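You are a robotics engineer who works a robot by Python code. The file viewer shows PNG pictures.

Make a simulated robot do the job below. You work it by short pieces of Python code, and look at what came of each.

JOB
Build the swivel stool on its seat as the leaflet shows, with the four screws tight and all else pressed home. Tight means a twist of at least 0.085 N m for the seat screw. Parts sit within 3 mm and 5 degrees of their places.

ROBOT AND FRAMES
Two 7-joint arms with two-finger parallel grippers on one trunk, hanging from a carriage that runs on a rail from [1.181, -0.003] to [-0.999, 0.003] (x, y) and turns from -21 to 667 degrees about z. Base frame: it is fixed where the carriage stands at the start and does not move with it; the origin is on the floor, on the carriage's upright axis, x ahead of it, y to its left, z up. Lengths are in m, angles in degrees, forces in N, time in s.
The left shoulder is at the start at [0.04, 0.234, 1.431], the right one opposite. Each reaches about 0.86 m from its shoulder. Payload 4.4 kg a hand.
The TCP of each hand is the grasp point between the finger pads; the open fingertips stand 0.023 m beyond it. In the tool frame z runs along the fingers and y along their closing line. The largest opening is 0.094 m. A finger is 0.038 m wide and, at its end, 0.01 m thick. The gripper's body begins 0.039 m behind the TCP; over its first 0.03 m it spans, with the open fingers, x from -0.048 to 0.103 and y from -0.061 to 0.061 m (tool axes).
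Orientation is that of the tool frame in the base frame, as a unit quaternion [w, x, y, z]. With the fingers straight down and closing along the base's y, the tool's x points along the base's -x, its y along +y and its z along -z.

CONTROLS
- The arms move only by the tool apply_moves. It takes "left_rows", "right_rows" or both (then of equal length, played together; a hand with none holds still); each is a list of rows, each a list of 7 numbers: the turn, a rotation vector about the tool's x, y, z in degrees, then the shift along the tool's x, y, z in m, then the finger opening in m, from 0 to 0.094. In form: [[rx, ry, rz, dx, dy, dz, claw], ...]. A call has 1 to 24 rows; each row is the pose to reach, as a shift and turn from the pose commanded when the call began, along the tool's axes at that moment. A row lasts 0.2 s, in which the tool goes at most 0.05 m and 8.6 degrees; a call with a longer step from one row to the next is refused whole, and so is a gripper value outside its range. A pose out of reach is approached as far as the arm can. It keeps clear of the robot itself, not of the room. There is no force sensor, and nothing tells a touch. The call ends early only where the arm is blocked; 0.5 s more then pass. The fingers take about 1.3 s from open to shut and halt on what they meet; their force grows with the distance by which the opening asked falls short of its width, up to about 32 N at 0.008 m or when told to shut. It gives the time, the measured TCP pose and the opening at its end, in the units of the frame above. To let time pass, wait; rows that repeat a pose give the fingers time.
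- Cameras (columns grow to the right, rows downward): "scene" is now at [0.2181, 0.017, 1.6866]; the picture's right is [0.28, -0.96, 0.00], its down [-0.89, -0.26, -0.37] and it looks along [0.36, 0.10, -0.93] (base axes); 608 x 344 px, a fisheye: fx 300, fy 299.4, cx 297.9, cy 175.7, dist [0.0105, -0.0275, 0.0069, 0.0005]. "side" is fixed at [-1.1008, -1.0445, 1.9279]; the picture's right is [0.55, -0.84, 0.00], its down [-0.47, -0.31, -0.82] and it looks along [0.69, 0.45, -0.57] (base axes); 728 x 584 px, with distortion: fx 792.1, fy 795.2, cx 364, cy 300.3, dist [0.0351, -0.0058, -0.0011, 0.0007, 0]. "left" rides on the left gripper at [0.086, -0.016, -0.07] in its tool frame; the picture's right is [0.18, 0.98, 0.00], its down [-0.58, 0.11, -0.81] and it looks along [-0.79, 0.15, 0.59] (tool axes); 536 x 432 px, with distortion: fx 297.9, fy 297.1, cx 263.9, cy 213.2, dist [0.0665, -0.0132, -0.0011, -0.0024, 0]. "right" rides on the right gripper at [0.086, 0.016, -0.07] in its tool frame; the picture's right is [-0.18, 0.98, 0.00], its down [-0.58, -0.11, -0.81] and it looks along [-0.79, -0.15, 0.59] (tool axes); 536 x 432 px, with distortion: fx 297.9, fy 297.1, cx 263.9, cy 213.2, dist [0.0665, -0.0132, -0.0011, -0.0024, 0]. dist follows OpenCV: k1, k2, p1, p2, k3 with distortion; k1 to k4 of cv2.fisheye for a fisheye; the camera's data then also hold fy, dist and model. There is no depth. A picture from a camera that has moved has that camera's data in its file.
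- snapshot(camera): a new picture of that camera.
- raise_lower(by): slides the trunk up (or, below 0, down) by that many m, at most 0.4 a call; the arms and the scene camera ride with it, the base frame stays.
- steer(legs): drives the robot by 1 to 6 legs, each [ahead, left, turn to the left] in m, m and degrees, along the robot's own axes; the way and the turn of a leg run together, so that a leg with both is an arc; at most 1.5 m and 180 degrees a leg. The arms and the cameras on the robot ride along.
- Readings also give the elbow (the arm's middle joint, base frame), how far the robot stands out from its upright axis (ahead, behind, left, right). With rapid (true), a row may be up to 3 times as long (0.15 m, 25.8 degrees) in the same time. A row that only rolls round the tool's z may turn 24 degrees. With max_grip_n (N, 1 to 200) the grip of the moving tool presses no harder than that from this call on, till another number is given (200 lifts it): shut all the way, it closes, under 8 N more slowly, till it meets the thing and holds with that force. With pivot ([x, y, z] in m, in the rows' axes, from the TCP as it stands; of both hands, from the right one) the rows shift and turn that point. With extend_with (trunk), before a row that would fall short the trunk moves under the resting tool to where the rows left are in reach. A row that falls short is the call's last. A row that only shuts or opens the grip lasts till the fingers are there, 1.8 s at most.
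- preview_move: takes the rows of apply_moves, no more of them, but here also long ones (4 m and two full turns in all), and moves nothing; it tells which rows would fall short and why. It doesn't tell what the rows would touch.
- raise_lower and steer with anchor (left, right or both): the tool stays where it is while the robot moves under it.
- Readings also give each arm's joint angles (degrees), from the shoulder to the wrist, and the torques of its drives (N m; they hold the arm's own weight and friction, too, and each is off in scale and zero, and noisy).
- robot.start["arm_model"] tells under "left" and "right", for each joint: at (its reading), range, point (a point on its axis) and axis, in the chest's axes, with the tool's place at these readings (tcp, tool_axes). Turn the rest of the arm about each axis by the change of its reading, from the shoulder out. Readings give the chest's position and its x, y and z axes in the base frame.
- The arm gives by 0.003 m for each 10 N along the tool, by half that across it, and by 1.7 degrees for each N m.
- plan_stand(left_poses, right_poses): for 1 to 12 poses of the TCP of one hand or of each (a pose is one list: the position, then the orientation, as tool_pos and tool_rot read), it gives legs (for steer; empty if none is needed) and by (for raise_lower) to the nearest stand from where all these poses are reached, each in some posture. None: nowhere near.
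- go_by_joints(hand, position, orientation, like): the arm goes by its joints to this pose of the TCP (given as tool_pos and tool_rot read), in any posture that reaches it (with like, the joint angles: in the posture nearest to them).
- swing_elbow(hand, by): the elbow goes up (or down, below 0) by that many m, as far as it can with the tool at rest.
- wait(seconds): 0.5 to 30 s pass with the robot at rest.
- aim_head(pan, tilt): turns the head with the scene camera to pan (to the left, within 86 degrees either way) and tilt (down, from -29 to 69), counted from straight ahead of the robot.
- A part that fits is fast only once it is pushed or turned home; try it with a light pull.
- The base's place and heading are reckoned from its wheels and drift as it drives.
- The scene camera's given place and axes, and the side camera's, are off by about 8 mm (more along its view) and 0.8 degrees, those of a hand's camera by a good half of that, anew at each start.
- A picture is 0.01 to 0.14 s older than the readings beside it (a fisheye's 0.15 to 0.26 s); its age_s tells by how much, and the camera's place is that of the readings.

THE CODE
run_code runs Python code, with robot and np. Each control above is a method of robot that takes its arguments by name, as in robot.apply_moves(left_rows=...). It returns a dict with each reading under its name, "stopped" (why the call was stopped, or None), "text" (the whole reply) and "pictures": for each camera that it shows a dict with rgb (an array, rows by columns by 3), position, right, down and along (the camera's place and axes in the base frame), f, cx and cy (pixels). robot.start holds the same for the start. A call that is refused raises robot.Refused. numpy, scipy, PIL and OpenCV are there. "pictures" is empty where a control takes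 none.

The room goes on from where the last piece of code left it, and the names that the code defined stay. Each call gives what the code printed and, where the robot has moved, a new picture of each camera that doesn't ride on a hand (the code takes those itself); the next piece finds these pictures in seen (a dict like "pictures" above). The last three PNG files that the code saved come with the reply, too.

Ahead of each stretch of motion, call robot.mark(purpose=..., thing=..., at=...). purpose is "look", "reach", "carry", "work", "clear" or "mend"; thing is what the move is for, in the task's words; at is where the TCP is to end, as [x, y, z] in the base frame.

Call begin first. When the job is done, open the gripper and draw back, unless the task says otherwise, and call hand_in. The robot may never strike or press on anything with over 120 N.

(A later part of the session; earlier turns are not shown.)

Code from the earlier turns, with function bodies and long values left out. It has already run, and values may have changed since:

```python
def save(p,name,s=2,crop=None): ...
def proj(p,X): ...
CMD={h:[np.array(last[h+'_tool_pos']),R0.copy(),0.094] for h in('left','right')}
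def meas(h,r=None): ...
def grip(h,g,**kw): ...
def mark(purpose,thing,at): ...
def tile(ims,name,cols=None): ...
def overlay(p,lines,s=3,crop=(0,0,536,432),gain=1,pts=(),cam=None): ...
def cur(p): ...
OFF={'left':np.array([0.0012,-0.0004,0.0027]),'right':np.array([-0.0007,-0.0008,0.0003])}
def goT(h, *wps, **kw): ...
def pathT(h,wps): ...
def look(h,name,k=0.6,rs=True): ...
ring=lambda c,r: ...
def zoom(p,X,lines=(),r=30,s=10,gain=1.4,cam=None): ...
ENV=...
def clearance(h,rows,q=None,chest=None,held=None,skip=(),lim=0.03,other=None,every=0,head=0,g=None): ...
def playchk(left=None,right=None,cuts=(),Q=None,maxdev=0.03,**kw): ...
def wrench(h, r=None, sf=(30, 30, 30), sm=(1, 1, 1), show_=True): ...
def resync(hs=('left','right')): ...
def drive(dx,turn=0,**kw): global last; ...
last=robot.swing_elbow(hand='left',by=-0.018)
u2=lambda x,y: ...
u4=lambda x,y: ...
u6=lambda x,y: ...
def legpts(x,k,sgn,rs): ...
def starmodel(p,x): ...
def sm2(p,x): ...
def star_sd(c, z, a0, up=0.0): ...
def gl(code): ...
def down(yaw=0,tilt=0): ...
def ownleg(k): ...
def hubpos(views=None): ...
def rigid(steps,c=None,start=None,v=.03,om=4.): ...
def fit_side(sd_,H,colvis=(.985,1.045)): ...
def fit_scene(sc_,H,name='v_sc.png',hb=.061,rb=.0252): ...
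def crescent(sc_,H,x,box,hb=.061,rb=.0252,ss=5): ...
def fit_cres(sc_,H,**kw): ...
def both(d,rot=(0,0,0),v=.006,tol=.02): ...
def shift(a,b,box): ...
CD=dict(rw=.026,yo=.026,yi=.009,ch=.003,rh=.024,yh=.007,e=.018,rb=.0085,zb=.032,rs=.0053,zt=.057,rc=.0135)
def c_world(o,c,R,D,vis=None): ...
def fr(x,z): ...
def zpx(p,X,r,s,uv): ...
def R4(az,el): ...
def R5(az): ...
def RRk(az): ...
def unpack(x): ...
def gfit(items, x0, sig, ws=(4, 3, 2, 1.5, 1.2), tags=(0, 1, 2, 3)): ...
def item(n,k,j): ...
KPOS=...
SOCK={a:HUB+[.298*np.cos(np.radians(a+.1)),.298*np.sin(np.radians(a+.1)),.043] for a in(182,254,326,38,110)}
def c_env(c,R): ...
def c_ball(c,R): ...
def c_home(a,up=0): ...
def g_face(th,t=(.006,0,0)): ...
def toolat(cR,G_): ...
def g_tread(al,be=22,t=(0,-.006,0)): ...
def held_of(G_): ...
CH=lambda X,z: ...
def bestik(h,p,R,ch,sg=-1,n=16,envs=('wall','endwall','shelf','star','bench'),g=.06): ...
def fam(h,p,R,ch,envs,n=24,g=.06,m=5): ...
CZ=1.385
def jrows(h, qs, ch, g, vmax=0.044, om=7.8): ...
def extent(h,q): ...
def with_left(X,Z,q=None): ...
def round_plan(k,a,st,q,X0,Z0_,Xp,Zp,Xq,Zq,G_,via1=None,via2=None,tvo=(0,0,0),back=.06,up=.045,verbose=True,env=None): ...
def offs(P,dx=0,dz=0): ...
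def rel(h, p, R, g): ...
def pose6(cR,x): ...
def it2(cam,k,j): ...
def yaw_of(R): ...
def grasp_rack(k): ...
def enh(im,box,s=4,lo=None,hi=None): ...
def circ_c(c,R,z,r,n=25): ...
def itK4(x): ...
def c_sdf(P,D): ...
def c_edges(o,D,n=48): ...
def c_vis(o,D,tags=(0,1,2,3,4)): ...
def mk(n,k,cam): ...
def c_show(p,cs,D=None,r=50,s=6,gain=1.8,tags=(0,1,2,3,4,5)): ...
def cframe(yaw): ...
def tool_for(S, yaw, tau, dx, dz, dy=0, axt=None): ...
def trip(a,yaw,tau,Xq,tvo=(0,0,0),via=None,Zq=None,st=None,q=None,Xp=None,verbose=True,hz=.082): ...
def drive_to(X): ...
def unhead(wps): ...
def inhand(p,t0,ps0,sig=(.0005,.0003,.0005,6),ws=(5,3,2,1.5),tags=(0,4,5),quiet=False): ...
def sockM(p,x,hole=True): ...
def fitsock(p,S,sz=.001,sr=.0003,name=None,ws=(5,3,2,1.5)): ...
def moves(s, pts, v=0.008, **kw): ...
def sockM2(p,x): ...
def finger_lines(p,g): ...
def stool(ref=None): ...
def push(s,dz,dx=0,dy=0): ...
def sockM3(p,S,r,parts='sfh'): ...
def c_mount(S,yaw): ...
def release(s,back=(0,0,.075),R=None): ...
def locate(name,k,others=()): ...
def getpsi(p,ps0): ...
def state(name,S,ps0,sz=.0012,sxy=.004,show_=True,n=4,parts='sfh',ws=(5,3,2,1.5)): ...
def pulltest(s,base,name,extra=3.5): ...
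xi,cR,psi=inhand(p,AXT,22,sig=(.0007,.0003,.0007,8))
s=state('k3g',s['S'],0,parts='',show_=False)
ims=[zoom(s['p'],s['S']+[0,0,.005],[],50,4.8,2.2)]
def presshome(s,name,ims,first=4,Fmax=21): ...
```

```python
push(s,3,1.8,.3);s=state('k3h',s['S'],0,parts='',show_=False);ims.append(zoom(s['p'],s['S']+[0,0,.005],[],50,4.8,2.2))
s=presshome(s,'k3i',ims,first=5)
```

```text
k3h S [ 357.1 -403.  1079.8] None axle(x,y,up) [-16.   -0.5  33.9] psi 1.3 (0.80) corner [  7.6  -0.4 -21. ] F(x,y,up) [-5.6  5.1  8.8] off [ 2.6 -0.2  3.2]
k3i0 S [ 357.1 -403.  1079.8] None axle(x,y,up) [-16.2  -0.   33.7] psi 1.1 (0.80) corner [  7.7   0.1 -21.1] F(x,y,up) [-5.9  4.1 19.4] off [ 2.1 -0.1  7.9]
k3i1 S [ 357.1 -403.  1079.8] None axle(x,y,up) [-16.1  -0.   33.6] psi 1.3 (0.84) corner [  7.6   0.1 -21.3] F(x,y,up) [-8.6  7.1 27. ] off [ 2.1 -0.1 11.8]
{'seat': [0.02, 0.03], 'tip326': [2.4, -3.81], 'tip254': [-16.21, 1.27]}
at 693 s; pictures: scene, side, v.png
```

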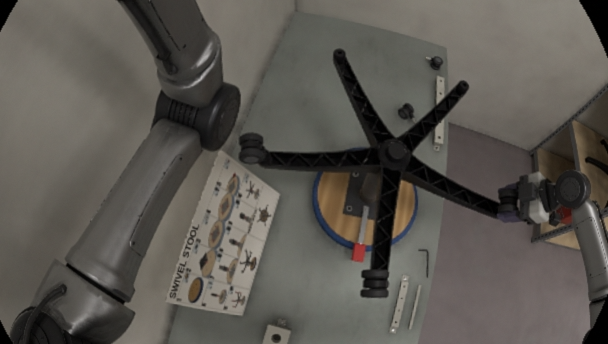

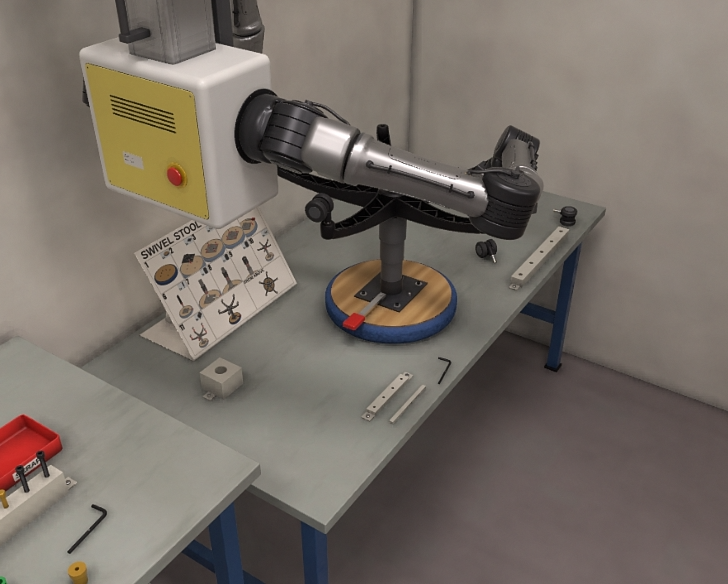

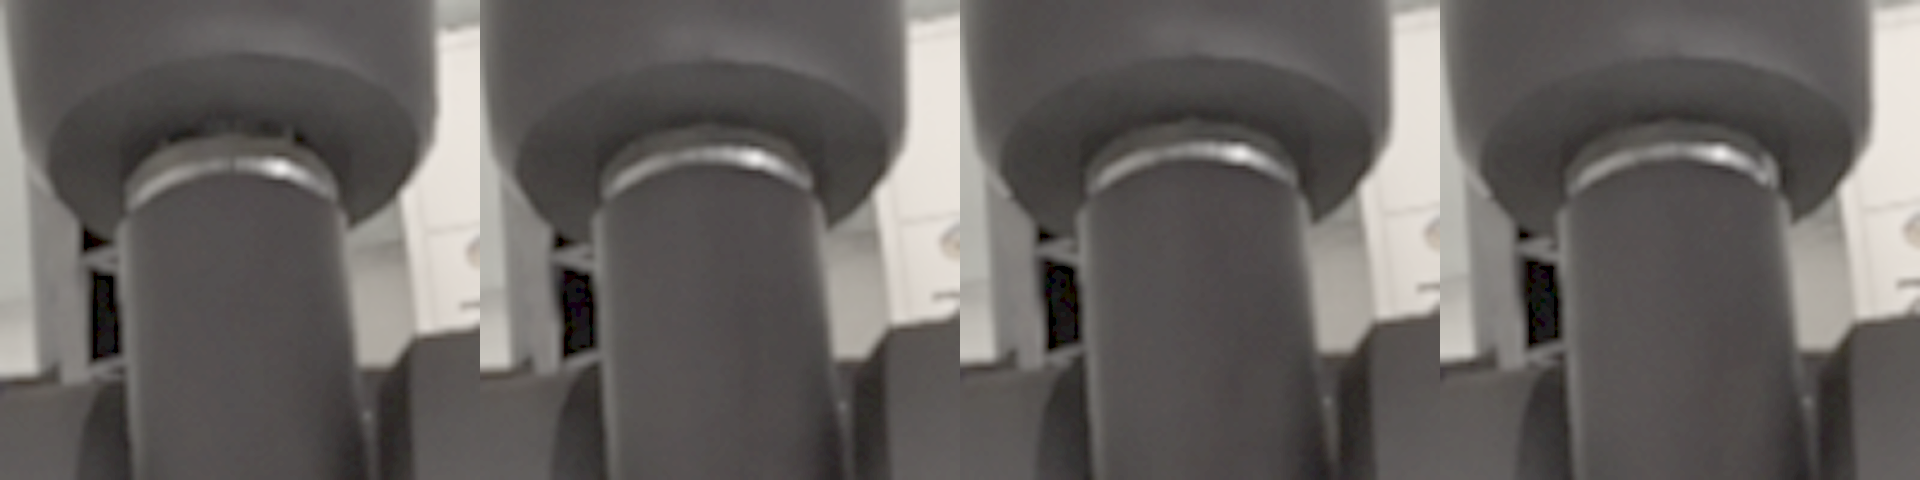

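```python
def pulltest(s,base,name,extra=3.0):
    pP=s['p'];dz=(s['p']['tcp']-CMD['right'][0]-OFF['right'])[2]*1e3-base
    push(s,-dz-extra);s2=state(name,s['S'],0,parts='',show_=False);print(stool())
    u=proj(cur(pP),s['S']);bx=(int(u[0])-42,int(u[1])-30,int(u[0])+42,int(u[1])-10)
    try: print('socket shift px',shift(pP,s2['p'],bx))
    except Exception as e: print(e)
    ims=[overlay(q,[],7,(int(u[0])-50,int(u[1])-45,int(u[0])+50,int(u[1])+55),2.2) for q in(pP,s2['p'])];tile(ims,'v.png');return s2
s=pulltest(s,-.7,'k3j')
```

```text
k3j S [ 357.1 -403.  1079.8] None axle(x,y,up) [-16.8  -0.1  34. ] psi 0.9 (0.84) corner [  7.3   0.  -20.7] F(x,y,up) [-1.   0.6 -7.1] off [ 2.1  0.5 -3.2]
{'seat': [-0.03, 0.05], 'tip326': [1.15, -3.47], 'tip254': [-16.41, 1.26]}
socket shift px [ 0.   -0.11]
at 694 s; pictures: scene, side, v.png
```

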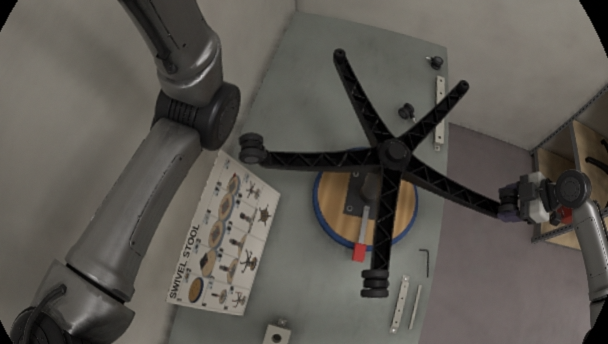

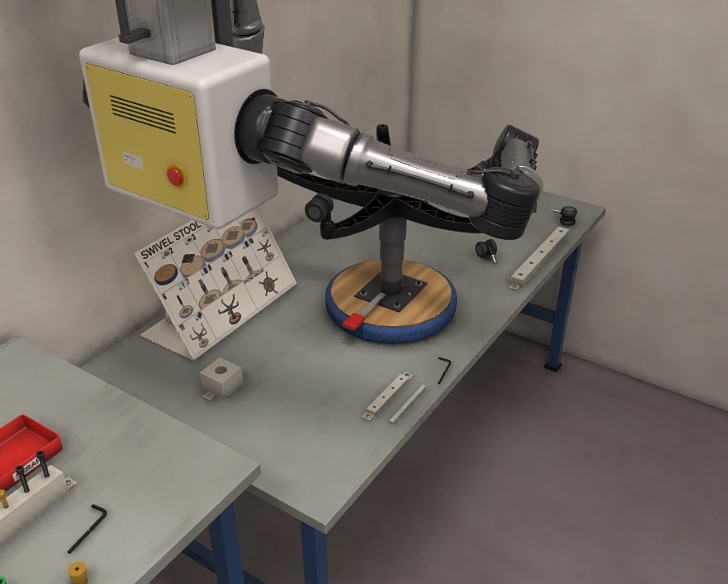

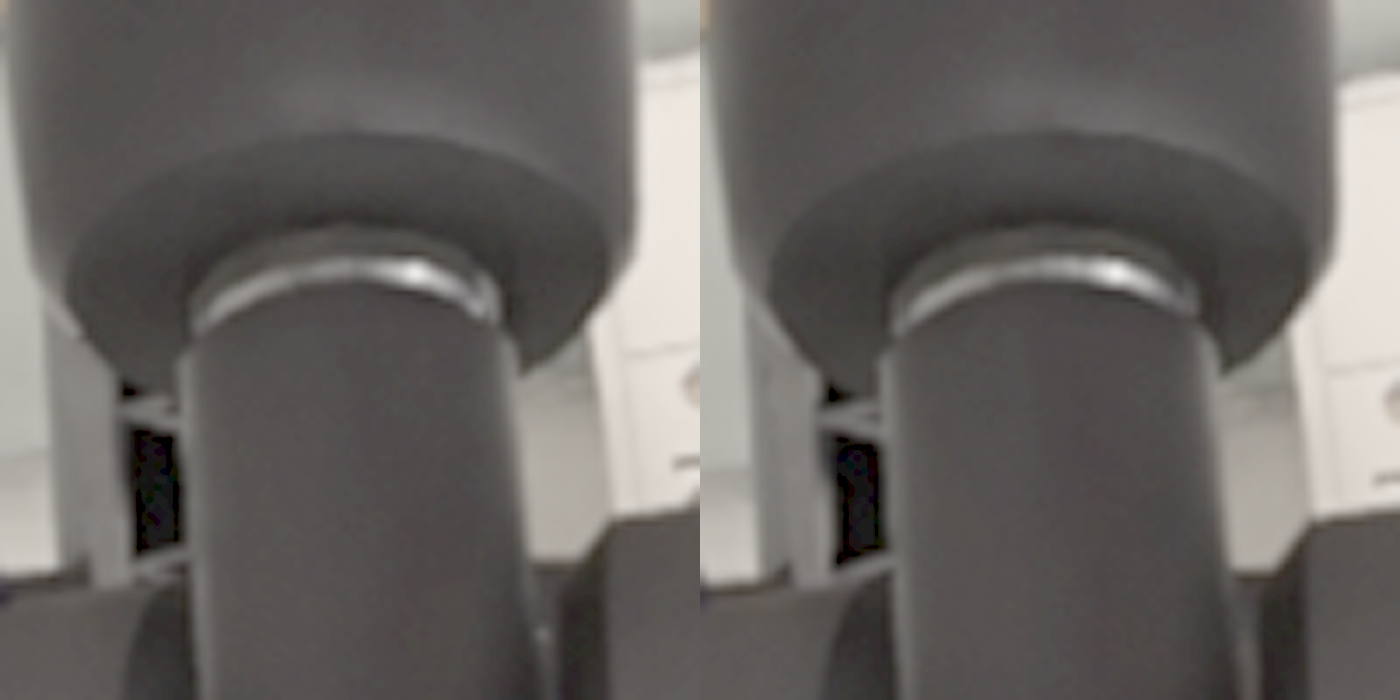

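```python
ENV['M254']=c_ball(*c_mount(s['S'],90))
q3_=release(s,(-.01,0,.078));p=look('right','k3z')
KPOS['K4']=(np.array([.8292,-.2150,.705]),R4(-121,38.5))
Rg=down(59);tp=KPOS['K4'][0]-Rg@[-.007,0,.003];mark('reach','caster',tp)
drive_to(.63);print(stool())
rr=pathT('right',[(tp+[.03,-.02,.13],down(62,3),.066),(tp+[0,0,.065],Rg,.07)]);with_left(last['chest position'][0],CZ)
QR=clearance('right',[(p_+OFF['right'],R,g_) for p_,R,g_ in rr]+[(tp,Rg,.07)],lim=.07)
```

```text
right pos [ 0.3468 -0.3926  1.1894] err [ 6.2  2.3 -7.5] rot [-0.2  0.  -0.1] grip 0.0635 q [57.3, 72.1, -56.9, 102.9, 103.2, -82.1, -62.9] elb [0.0421, -0.5826, 1.3221] tq [13.59, 7.86, 9.11, 0.35, 0.34, 0.18, -0.11]
t 696.1 chest [-0.1195, -0.0003, 1.3815] stopped None
k3z tcp [ 0.3472 -0.3934  1.1898] off [ 6.5  1.5 -7.1] cam-meas [ 0.7 -1.6  0.7] rot [-0.16 -0.11 -0.04]
left pos [1.0099 0.1527 1.7833] err [ -0.2 -15.6   4.1] rot [0.3 0.6 0.1] grip 0.0656 q [73.0, -2.0, -8.1, 117.9, 1.5, -11.6, -27.7] elb [1.0407, 0.2125, 1.302] tq [19.05, -1.09, 2.43, -0.25, -0.08, -0.24, 0.2]
right pos [ 1.1005 -0.3956  1.189 ] err [-1.9 -1.6 -7.9] rot [-0.   0.1 -0.2] grip 0.0635 q [57.3, 72.0, -57.0, 102.8, 103.2, -82.2, -62.9] elb [0.7977, -0.5863, 1.3219] tq [13.08, 8.48, 9.19, 0.81, 0.24, 0.36, -0.05]
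t 700.3 chest [0.6351, -0.0023, 1.3819] stopped None
robot [ 0.6369  0.0011 -0.2   ] None
{'seat': [-0.06, 0.03], 'tip326': [-0.04, -0.0], 'tip254': [-0.2, -0.11]}
right 15 rows; end q [ 11.  40. -81.  92.  20. -55.  12.] elb [ 0.74 -0.45  1.08] short 0.000 margin [ 77.  63.  66.  19.  62.  35. 111.] max step 15.0
   close: [('finger', 'bench', 4, 14), ('finger', 'K4', 10, 14), ('body', 'K4', 17, 14), ('conn', 'K4', 28, 14), ('wrist', 'K4', 36, 14), ('elbow', 'shelf', 39, 3), ('upper', 'shelf', 54, 3), ('cam', 'crack', 58, 14), ('cam', 'K4', 59, 14), ('fore', 'K4', 61, 14), ('fore', 'star', 62, 13), ('body', 'bench', 67, 14)]
at 700 s; pictures: scene, side
```

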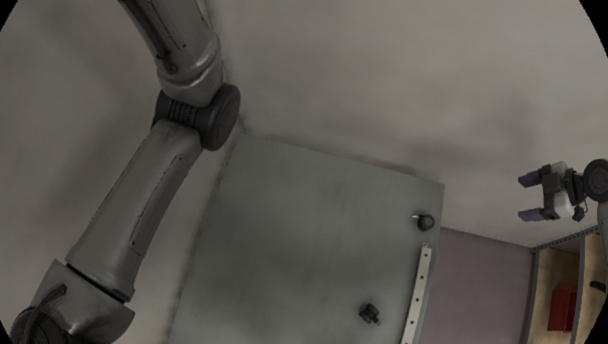

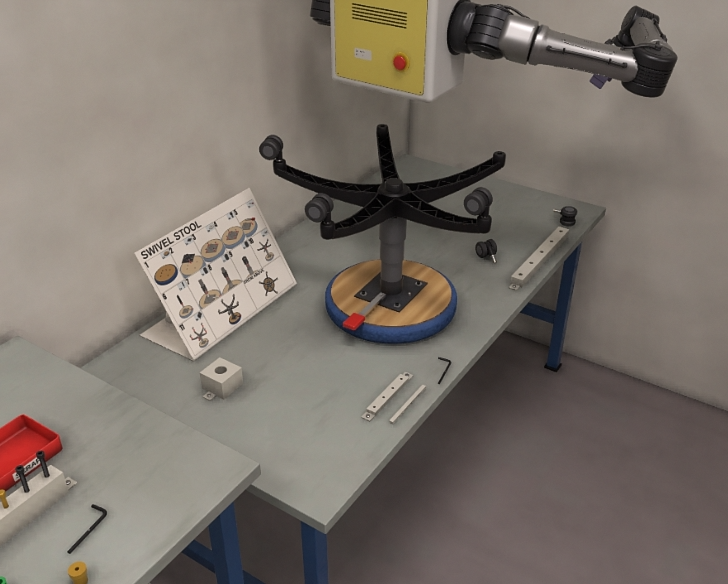

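```python
OFF['right']=meas('right')[0]-CMD['right'][0]
rr=pathT('right',[(tp+[.03,-.02,.13],down(62,3),.066),(tp+[0,0,.065],Rg,.07)])
playchk(None,rr,cuts=(),Q={'right':QR[:-1]},tol=.018)
p=look('right','k4a',k=1.)
f=lambda x:(x[:3],R4(x[3],x[4]),CD)
x,sd,qq=gfit([(cur(p),f)],[*KPOS['K4'][0],-121,38.5],[.005,.005,.002,3,3],ws=(14,10,6,4,2,1.5),tags=(0,1,4))
x,sd,qq=gfit([(cur(p),f)],x,[.004,.004,.002,2,2],ws=(3,2,1.5),tags=(0,1,4,5));print(np.round(x,4),np.round(sd,4),qq)
save(c_show(p,[f(x)[:2]],r=150,s=3),'v.png',1)
```

```text
right pos [ 0.8266 -0.2215  0.7723] err [-0.9 -2.1 -8.6] rot [0.1 0.1 0.1] grip 0.0695 q [12.1, 45.8, -80.8, 105.9, 21.2, -63.4, 13.9] elb [0.7382, -0.4849, 1.1072] tq [5.88, 7.44, 3.15, 5.48, -0.07, 0.07, -0.05]
t 704.0 chest [0.6353, -0.0021, 1.3823] stopped None
row 14 right elbow off prediction 4 mm [12.1, 45.8, -80.8, 105.9, 21.2, -63.4, 13.9]
k4a tcp [ 0.8268 -0.2218  0.7728] off [-0.7 -2.4 -8. ] cam-meas [ 0.4 -0.5  1.1] rot [0.18 0.13 0.07]
[   0.8291   -0.2156    0.7031 -121.4329   42.8876] [0.0001 0.0001 0.0001 0.0904 0.2686] (222, 0.15)
at 704 s; pictures: scene, side, v.png
```

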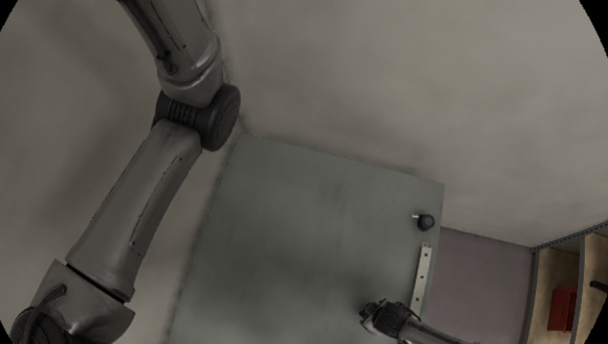

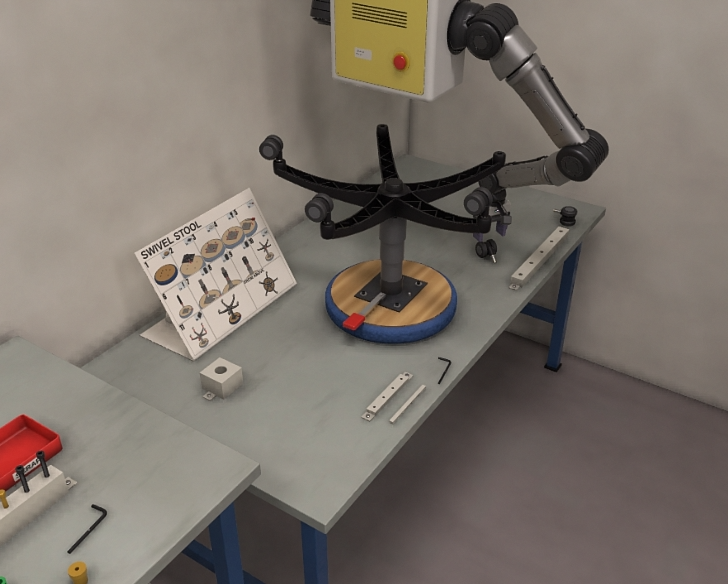

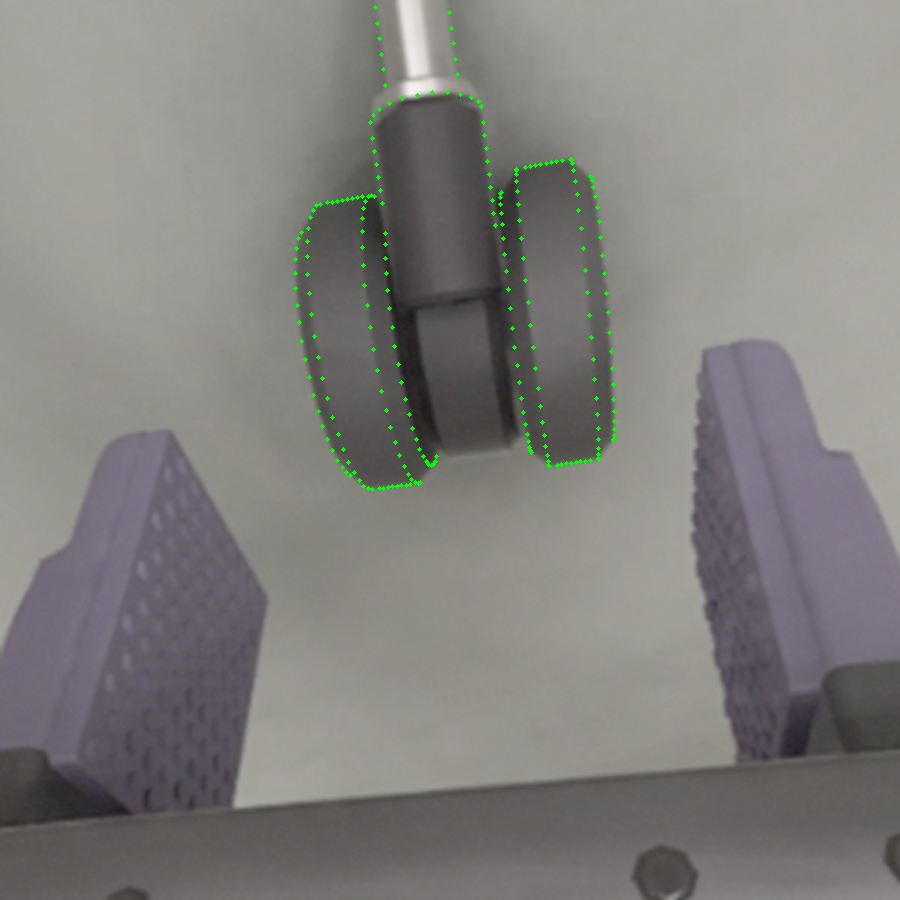

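```python
KPOS['K4']=f(x)[:2];Rg=down(x[3]+180);tp=KPOS['K4'][0]-Rg@[-.007,0,.0045];mark('reach','caster',tp)
goT('right',(tp,Rg,.064,.022),tol=.012);grip('right',0.,tol=.012);wrench('right')
p=look('right','k4b',rs=False);xi,cR,psi=inhand(p,p['Rt'].T@(KPOS['K4'][0]-p['tcp']),-49,sig=(.001,.0005,.001,3))
assert .046<last['right_gripper_width']<.051
AXT=xi[:3].copy();P0=CMD['right'][0]+OFF['right'];ENV.pop('K4',None)
wps,Qp=trip(326,65,25,.225,via=[(P0+[0,0,.05],CMD['right'][1],0,.025),(P0+[.03,-.01,.11],CMD['right'][1],0)])
save(c_show(p,[cR],r=150,s=3),'v.png',1)
```

```text
right pos [ 0.8253 -0.2211  0.7072] err [-0.8 -1.9 -8.4] rot [-0.2  0.1 -0.2] grip 0.0633 q [11.4, 39.8, -82.4, 91.6, 19.9, -55.3, 13.2] elb [0.7357, -0.4538, 1.079] tq [5.08, 6.36, 2.94, 5.06, -0.12, -0.01, -0.03]
t 705.6 chest [0.6353, -0.0023, 1.3815] stopped None
right pos [ 0.8252 -0.2211  0.7071] err [-0.9 -1.9 -8.5] rot [-0.2  0.1 -0.2] grip 0.0485 q [11.4, 39.8, -82.4, 91.6, 20.0, -55.3, 13.2] elb [0.7357, -0.4538, 1.079] tq [5.53, 6.1, 2.9, 4.72, -0.09, 0.06, -0.05]
t 706.9 chest [0.6354, -0.0023, 1.3815] stopped None
right F [-0.1  0.1 -0.3] M [ 0.01 -0.02 -0.  ] sd [0.84 0.97 1.56 0.2  0.2  0.03]
k4b tcp [ 0.825  -0.222   0.7073] off [-1.1 -2.8 -8.3] cam-meas [-0.3 -1.8  0.3] rot [-0.39  0.02 -0.07]
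axle in tool [-7.31 -0.24  3.92] rel -46.0 psi -46.4 [0.13 0.03 0.12 0.22] (114, 0.21)
  326 0.225 lift 15 mar 17 step 7 [ 51.  70. -56. 119.  86. -69. -22.] {'bench': 21, 'shelf': 52, 'star': 57}
  326 0.225 place 4 mar 25 step 4 [ 48.  63. -60. 115.  79. -66. -20.] {'shelf': 53}
     drive {'shelf': 53, 'star': 12}
at 707 s; pictures: scene, side, v.png
```

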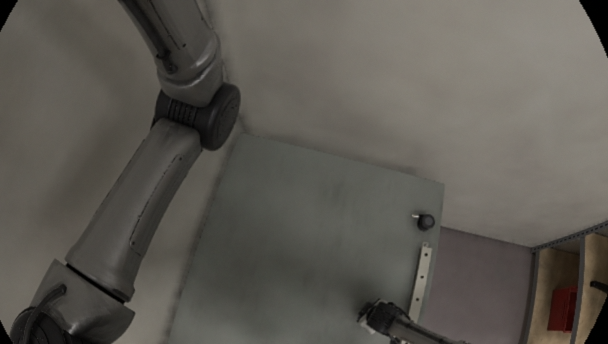

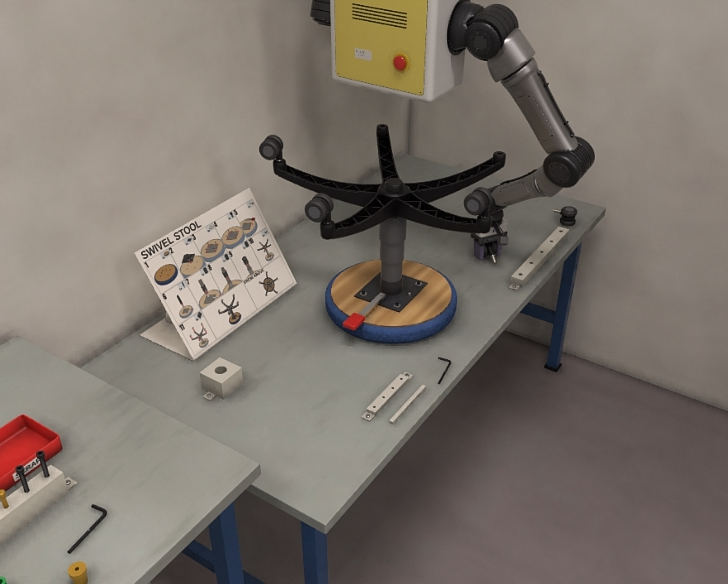

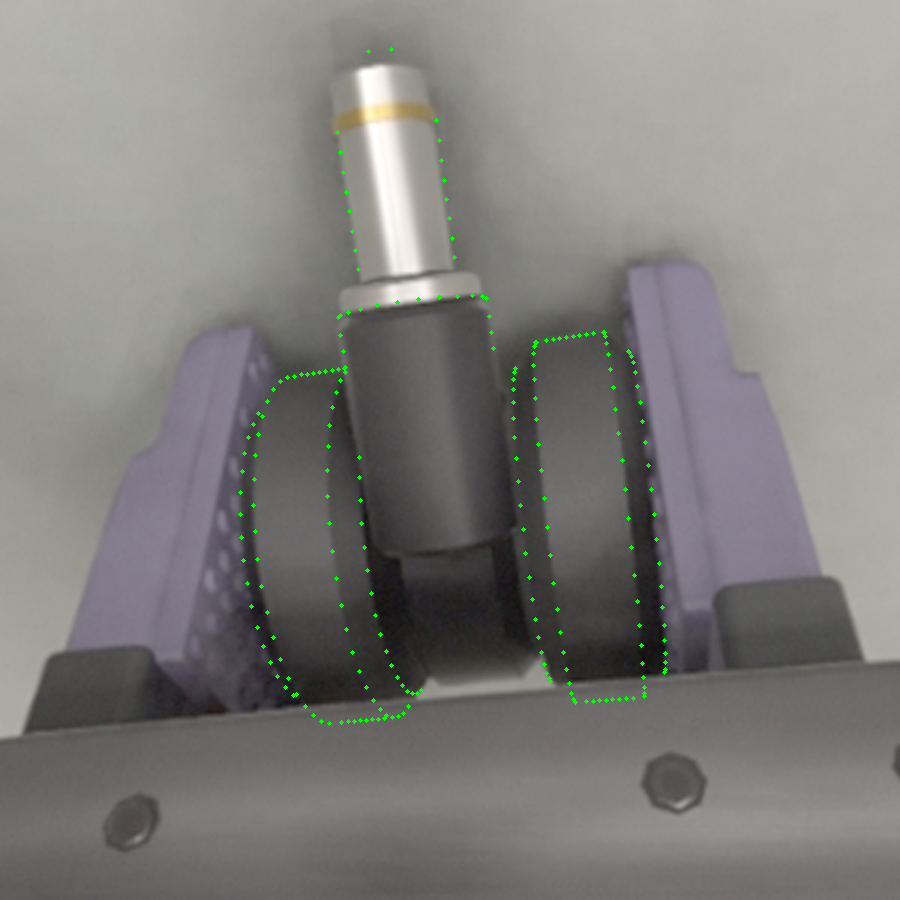

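```python
mark('carry','caster',tool_for(SOCK[326],65,25,-.02,.034)[0])
playchk(None,pathT('right',unhead(wps)),Q={'right':Qp},tol=.018)
drive_to(.225)
p=look('right','k4c');cR,psi,sc=getpsi(p,47);print(psi,sc);xi,cR,psi=inhand(p,AXT,psi-25,sig=(.0007,.0003,.0007,5))
tile([overlay(p,[ring(SOCK[326],.0058),ring(SOCK[326],.0155)],1.7,gain=1.8),c_show(p,[cR],r=90,s=4)],'v.png')
```

```text
right pos [ 1.086  -0.3066  1.1639] err [-1.4 -1.1 -6.3] rot [-0.2 -0.  -0.3] grip 0.0485 q [50.7, 68.7, -55.5, 119.1, 85.5, -70.6, -20.7] elb [0.8079, -0.5765, 1.296] tq [13.16, 7.71, 8.9, 1.09, -0.05, 0.44, 0.01]
t 710.5 chest [0.635, -0.0012, 1.3816] stopped None
row 15 right elbow off prediction 8 mm [50.7, 68.7, -55.5, 119.1, 85.5, -70.6, -20.7]
left pos [0.6006 0.1534 1.7848] err [  0.2 -13.4   5.6] rot [0.2 0.6 0. ] grip 0.0656 q [72.8, -2.0, -8.1, 118.0, 1.5, -11.6, -27.7] elb [0.6316, 0.2125, 1.2986] tq [18.61, -1.39, 2.42, -0.08, -0.11, -0.09, 0.25]
right pos [ 0.6739 -0.3058  1.1644] err [-3.   1.3 -5.8] rot [-0.2 -0.  -0.2] grip 0.0485 q [50.7, 68.7, -55.5, 119.1, 85.5, -70.6, -20.6] elb [0.394, -0.5751, 1.2943] tq [13.55, 7.66, 8.89, 1.02, 0.12, 0.44, -0.08]
t 713.2 chest [0.224, -0.0012, 1.3825] stopped None
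robot [ 0.2272  0.0003 -0.3   ] None
k4c tcp [ 0.6736 -0.3058  1.1641] off [-3.3  1.3 -6. ] cam-meas [-0.6 -0.1 -0.5] rot [-0.21 -0.11 -0.13]
45.18427687996553 0.9354838709677419
axle in tool [-6.83 -0.22  4.74] rel 22.5 psi 47.4 [0.11 0.03 0.12 0.25] (136, 0.11)
at 713 s; pictures: scene, side, v.png
```

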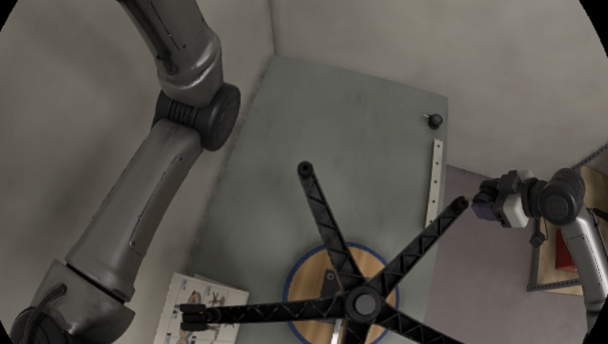

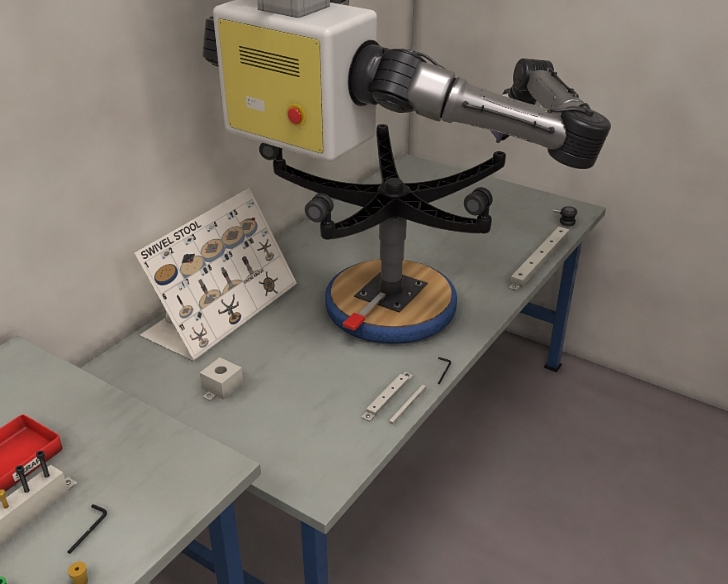

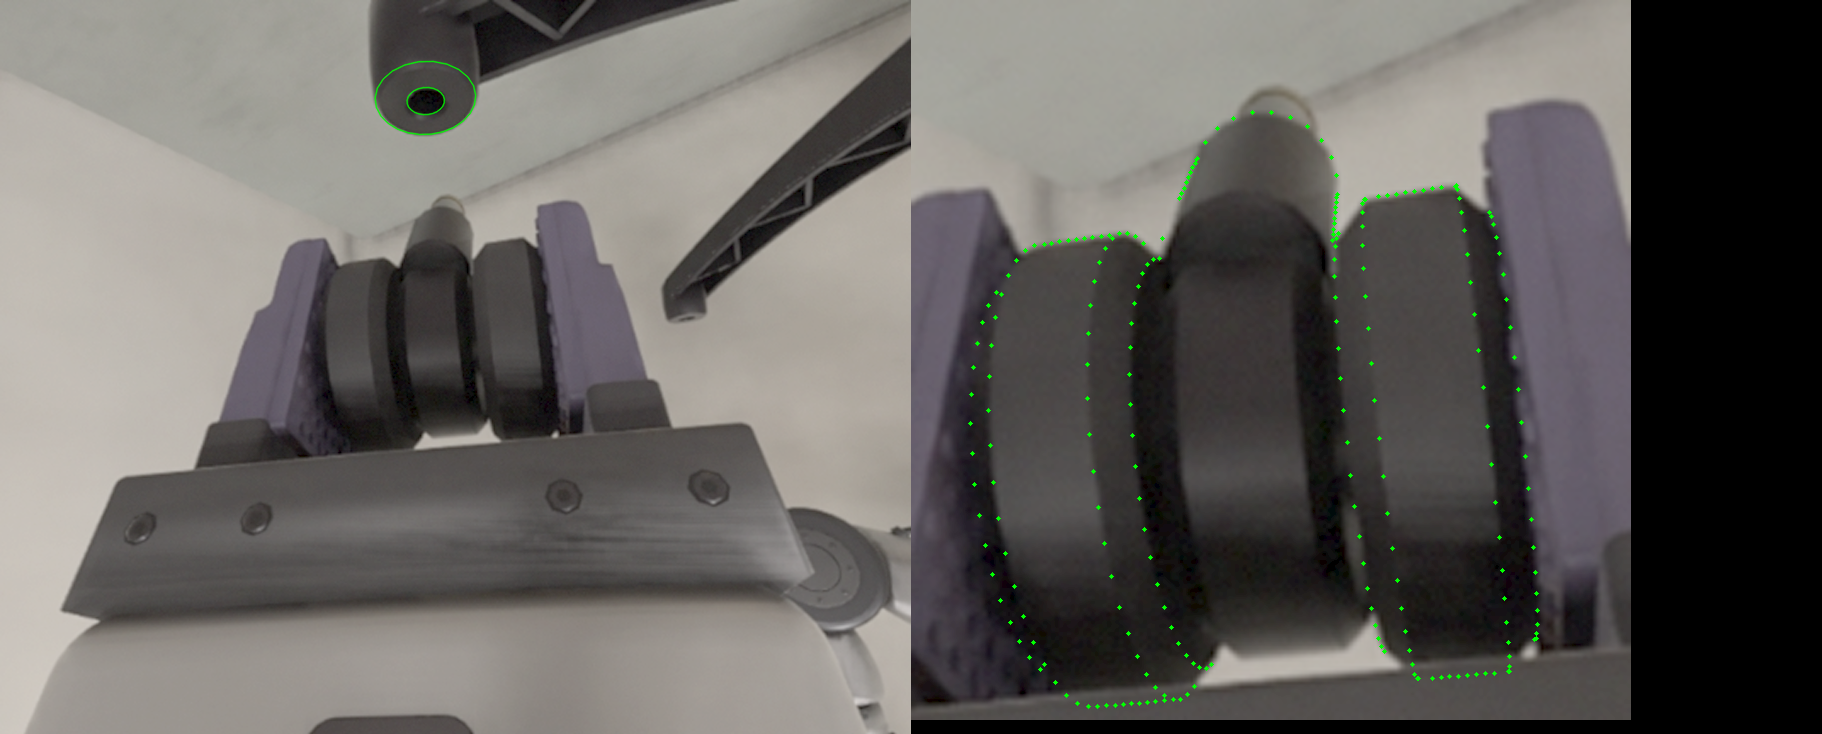

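```python
AXT=xi[:3].copy()
s=state('k4d',SOCK[326],47,sz=.0004,show_=False)
moves(s,[(23.5,0,61)],v=.012)
s=state('k4e',s['S'],47,sz=.0004)
```

```text
k4d S [ 686.6 -285.5 1079.4] (71, 0.1) axle(x,y,up) [15.7  2.9 83.3] psi 47.3 (0.94) corner [-7.3  2.7 28.2] F(x,y,up) [ 1.1  1.8 -0.8] off [-0.9  1.5  0.9]
k4e S [ 688.  -284.7 1079.2] (66, 0.17) axle(x,y,up) [24.3 -0.5 60.2] psi 46.7 (0.81) corner [ 1.8 -0.8  4.8] F(x,y,up) [-0.5 -1.2 -0.2] off [ 0.6  1.5 -0.1]
at 714 s; pictures: scene, side, v.png
```

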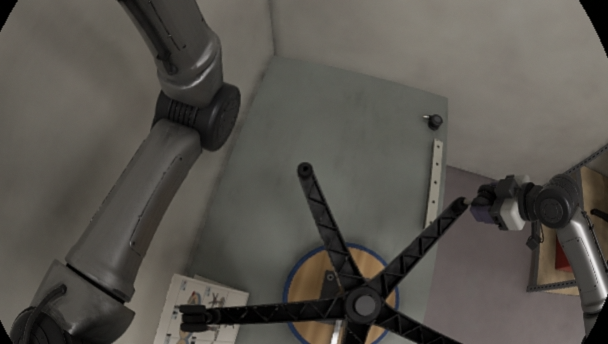

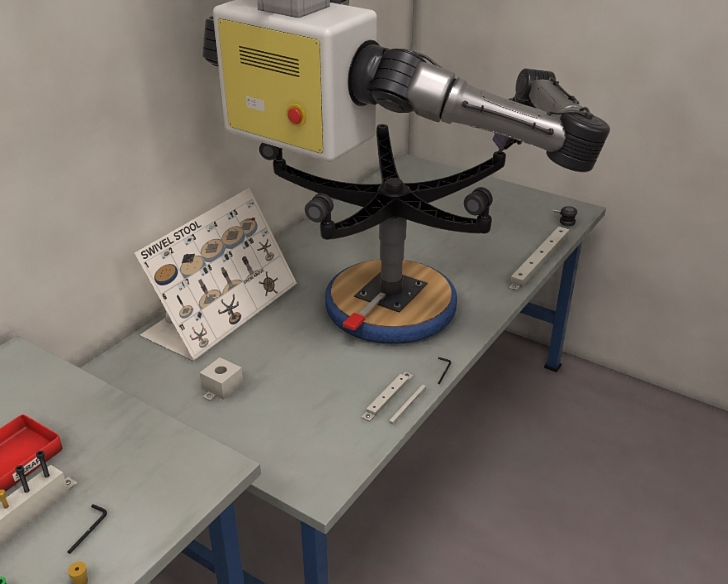

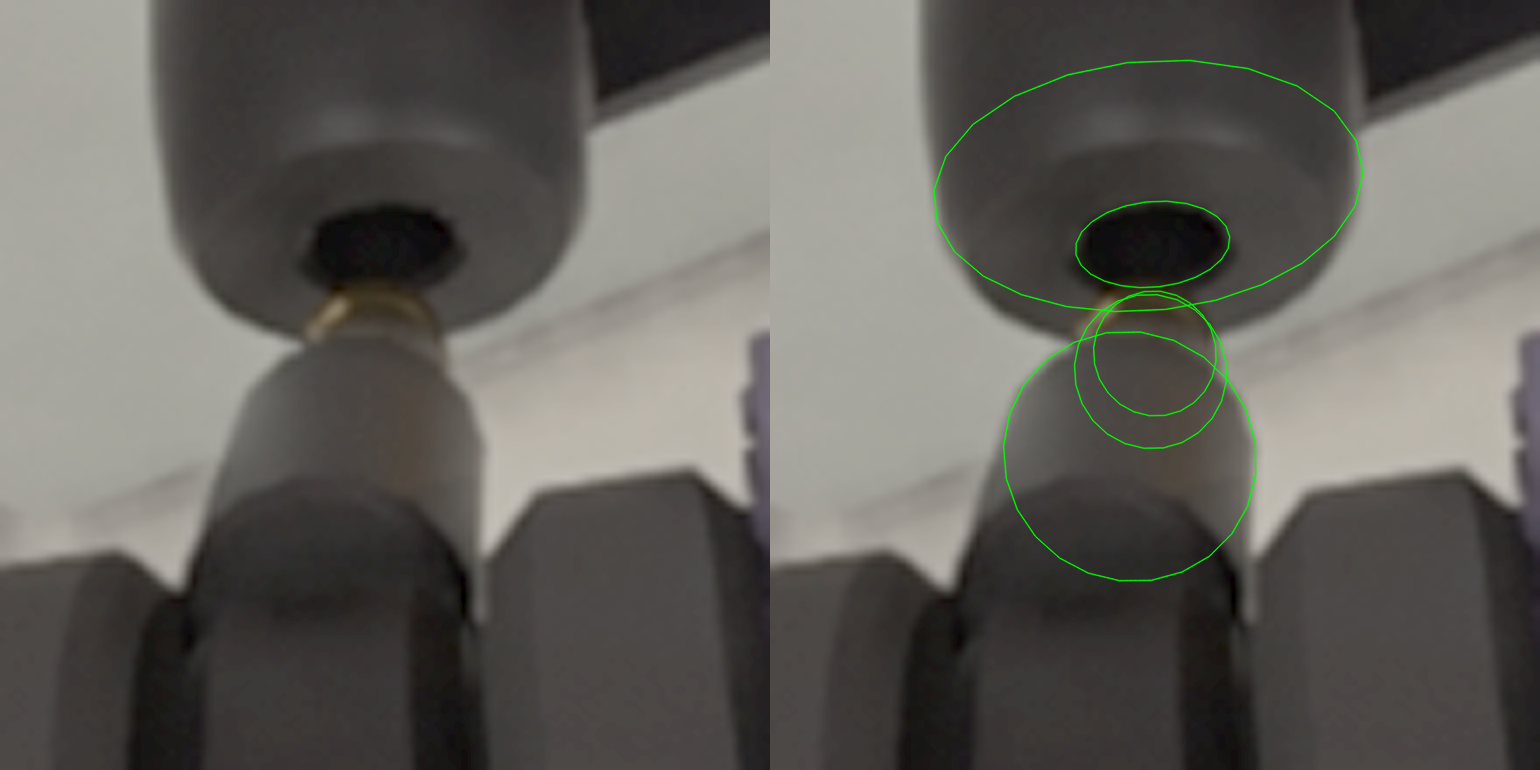

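```python
mark('work','caster',tool_for(s['S'],65,25,-.02,.034)[0])
moves(s,[(23.5,.3,56),(23.2,.3,50.8,.004),(18,.3,52.0),(11.5,.3,53.8),(3.5,.3,54.5),(-4,.3,53.8),(-11.5,.3,51),(-16,.3,47)],v=.005)
s=state('k4f',s['S'],2,parts='')
```

```text
k4f S [ 688.  -284.7 1079.2] None axle(x,y,up) [-16.3   2.3  47.3] psi 4.4 (0.67) corner [ 4.4  2.2 -8.7] F(x,y,up) [-0.2 -0.3 -0.1] off [-1.1  2.6  0.2]
at 717 s; pictures: scene, side, v.png
```

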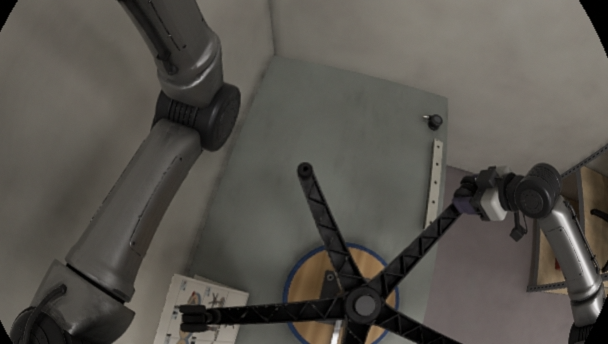

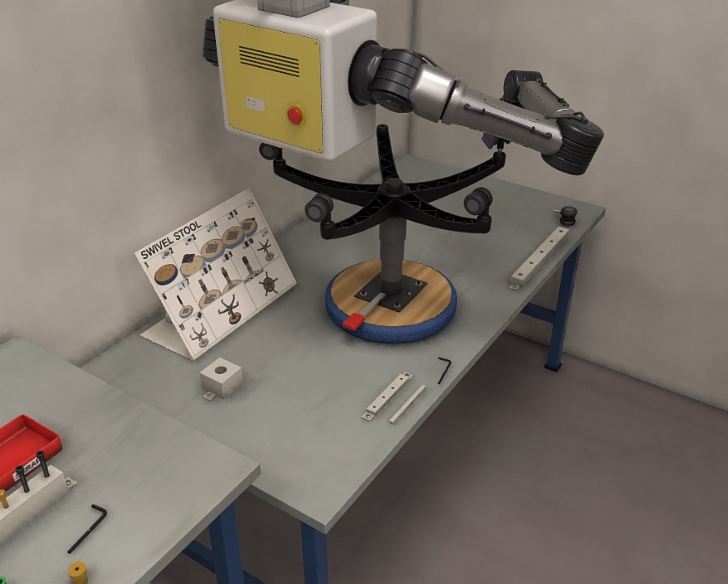

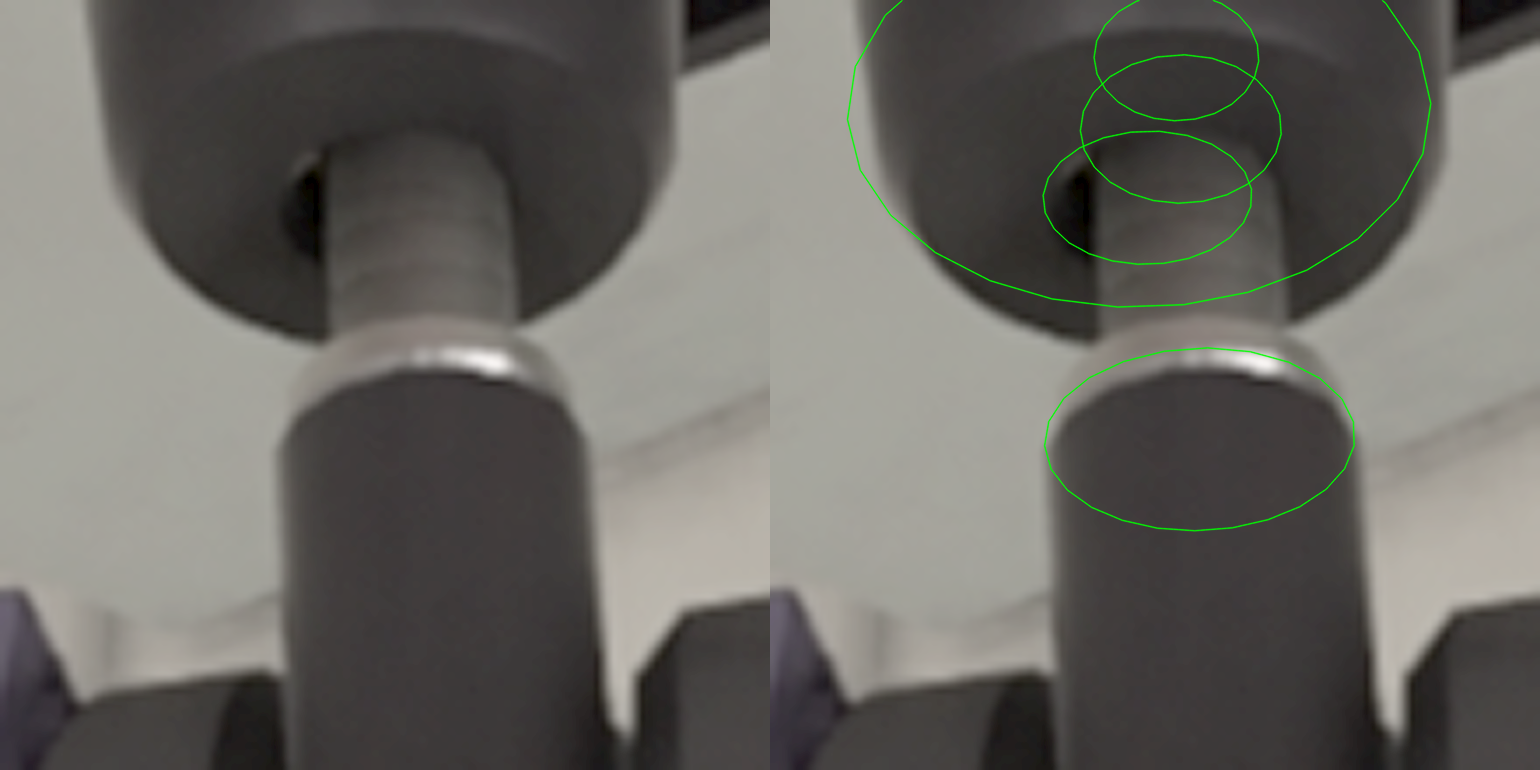

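```python
moves(s,[(-18.3,1.0,43),(-18.8,.8,38),(-18.8,.8,32)],v=.005)
s=state('k4g',s['S'],0,parts='',show_=False);ims=[zoom(s['p'],s['S']+[0,0,.005],[],50,4.8,2.2)]
if abs(s['psi'])<3.5: s=presshome(s,'k4h',ims,first=4.5)
else: tile(ims,'v.png')
```

```text
k4g S [ 688.  -284.7 1079.2] None axle(x,y,up) [-18.9   1.   34.8] psi -0.3 (0.80) corner [  6.3   1.  -19.4] F(x,y,up) [-0.   1.5  4.6] off [-1.2  2.7  3. ]
k4h0 S [ 688.  -284.7 1079.2] None axle(x,y,up) [-18.2   0.7  34.4] psi 1.7 (0.81) corner [  5.1   0.7 -20.6] F(x,y,up) [-0.1  0.3 11.7] off [-1.2  1.9  7.1]
k4h1 S [ 688.  -284.7 1079.2] None axle(x,y,up) [-18.5   0.2  34. ] psi 1.7 (0.81) corner [  4.8   0.1 -21.1] F(x,y,up) [ 0.7  1.5 22.2] off [-0.6  2.  10.6]
{'seat': [0.06, 0.08], 'tip326': [-0.37, 0.72], 'tip254': [0.09, -0.18]}
at 720 s; pictures: scene, side, v.png
```

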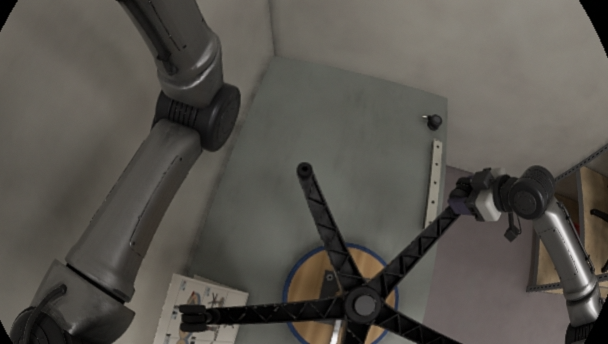

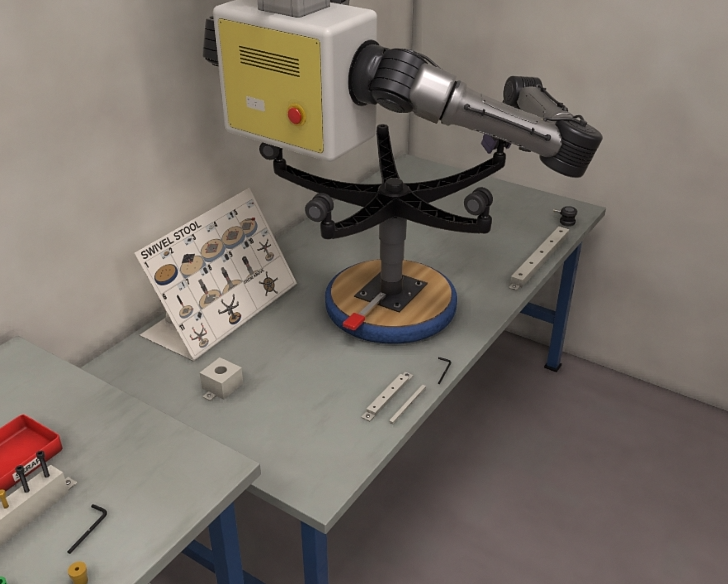

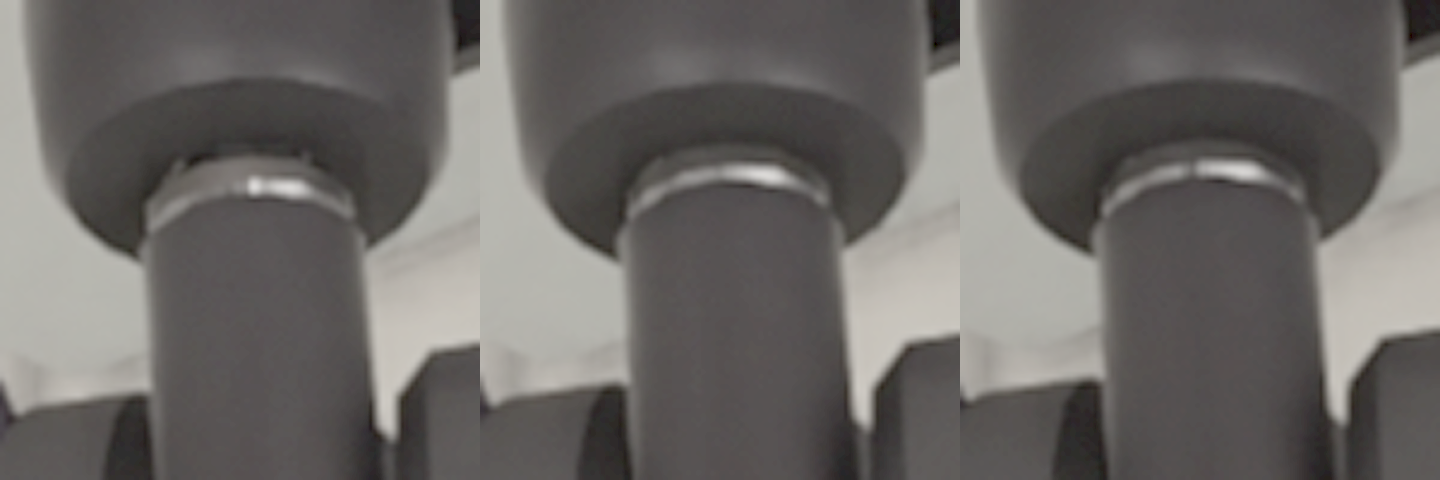

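```python
s=pulltest(s,.2,'k4i')
```

```text
k4i S [ 688.  -284.7 1079.2] None axle(x,y,up) [-17.3   0.2  34.9] psi 1.6 (0.85) corner [  6.    0.1 -20.1] F(x,y,up) [-1.3 -3.2 -8.2] off [-1.2  1.  -1.8]
{'seat': [0.01, 0.09], 'tip326': [-0.56, 0.55], 'tip254': [-0.15, -0.2]}
socket shift px [ 0.27 -0.28]
at 721 s; pictures: scene, side, v.png
```

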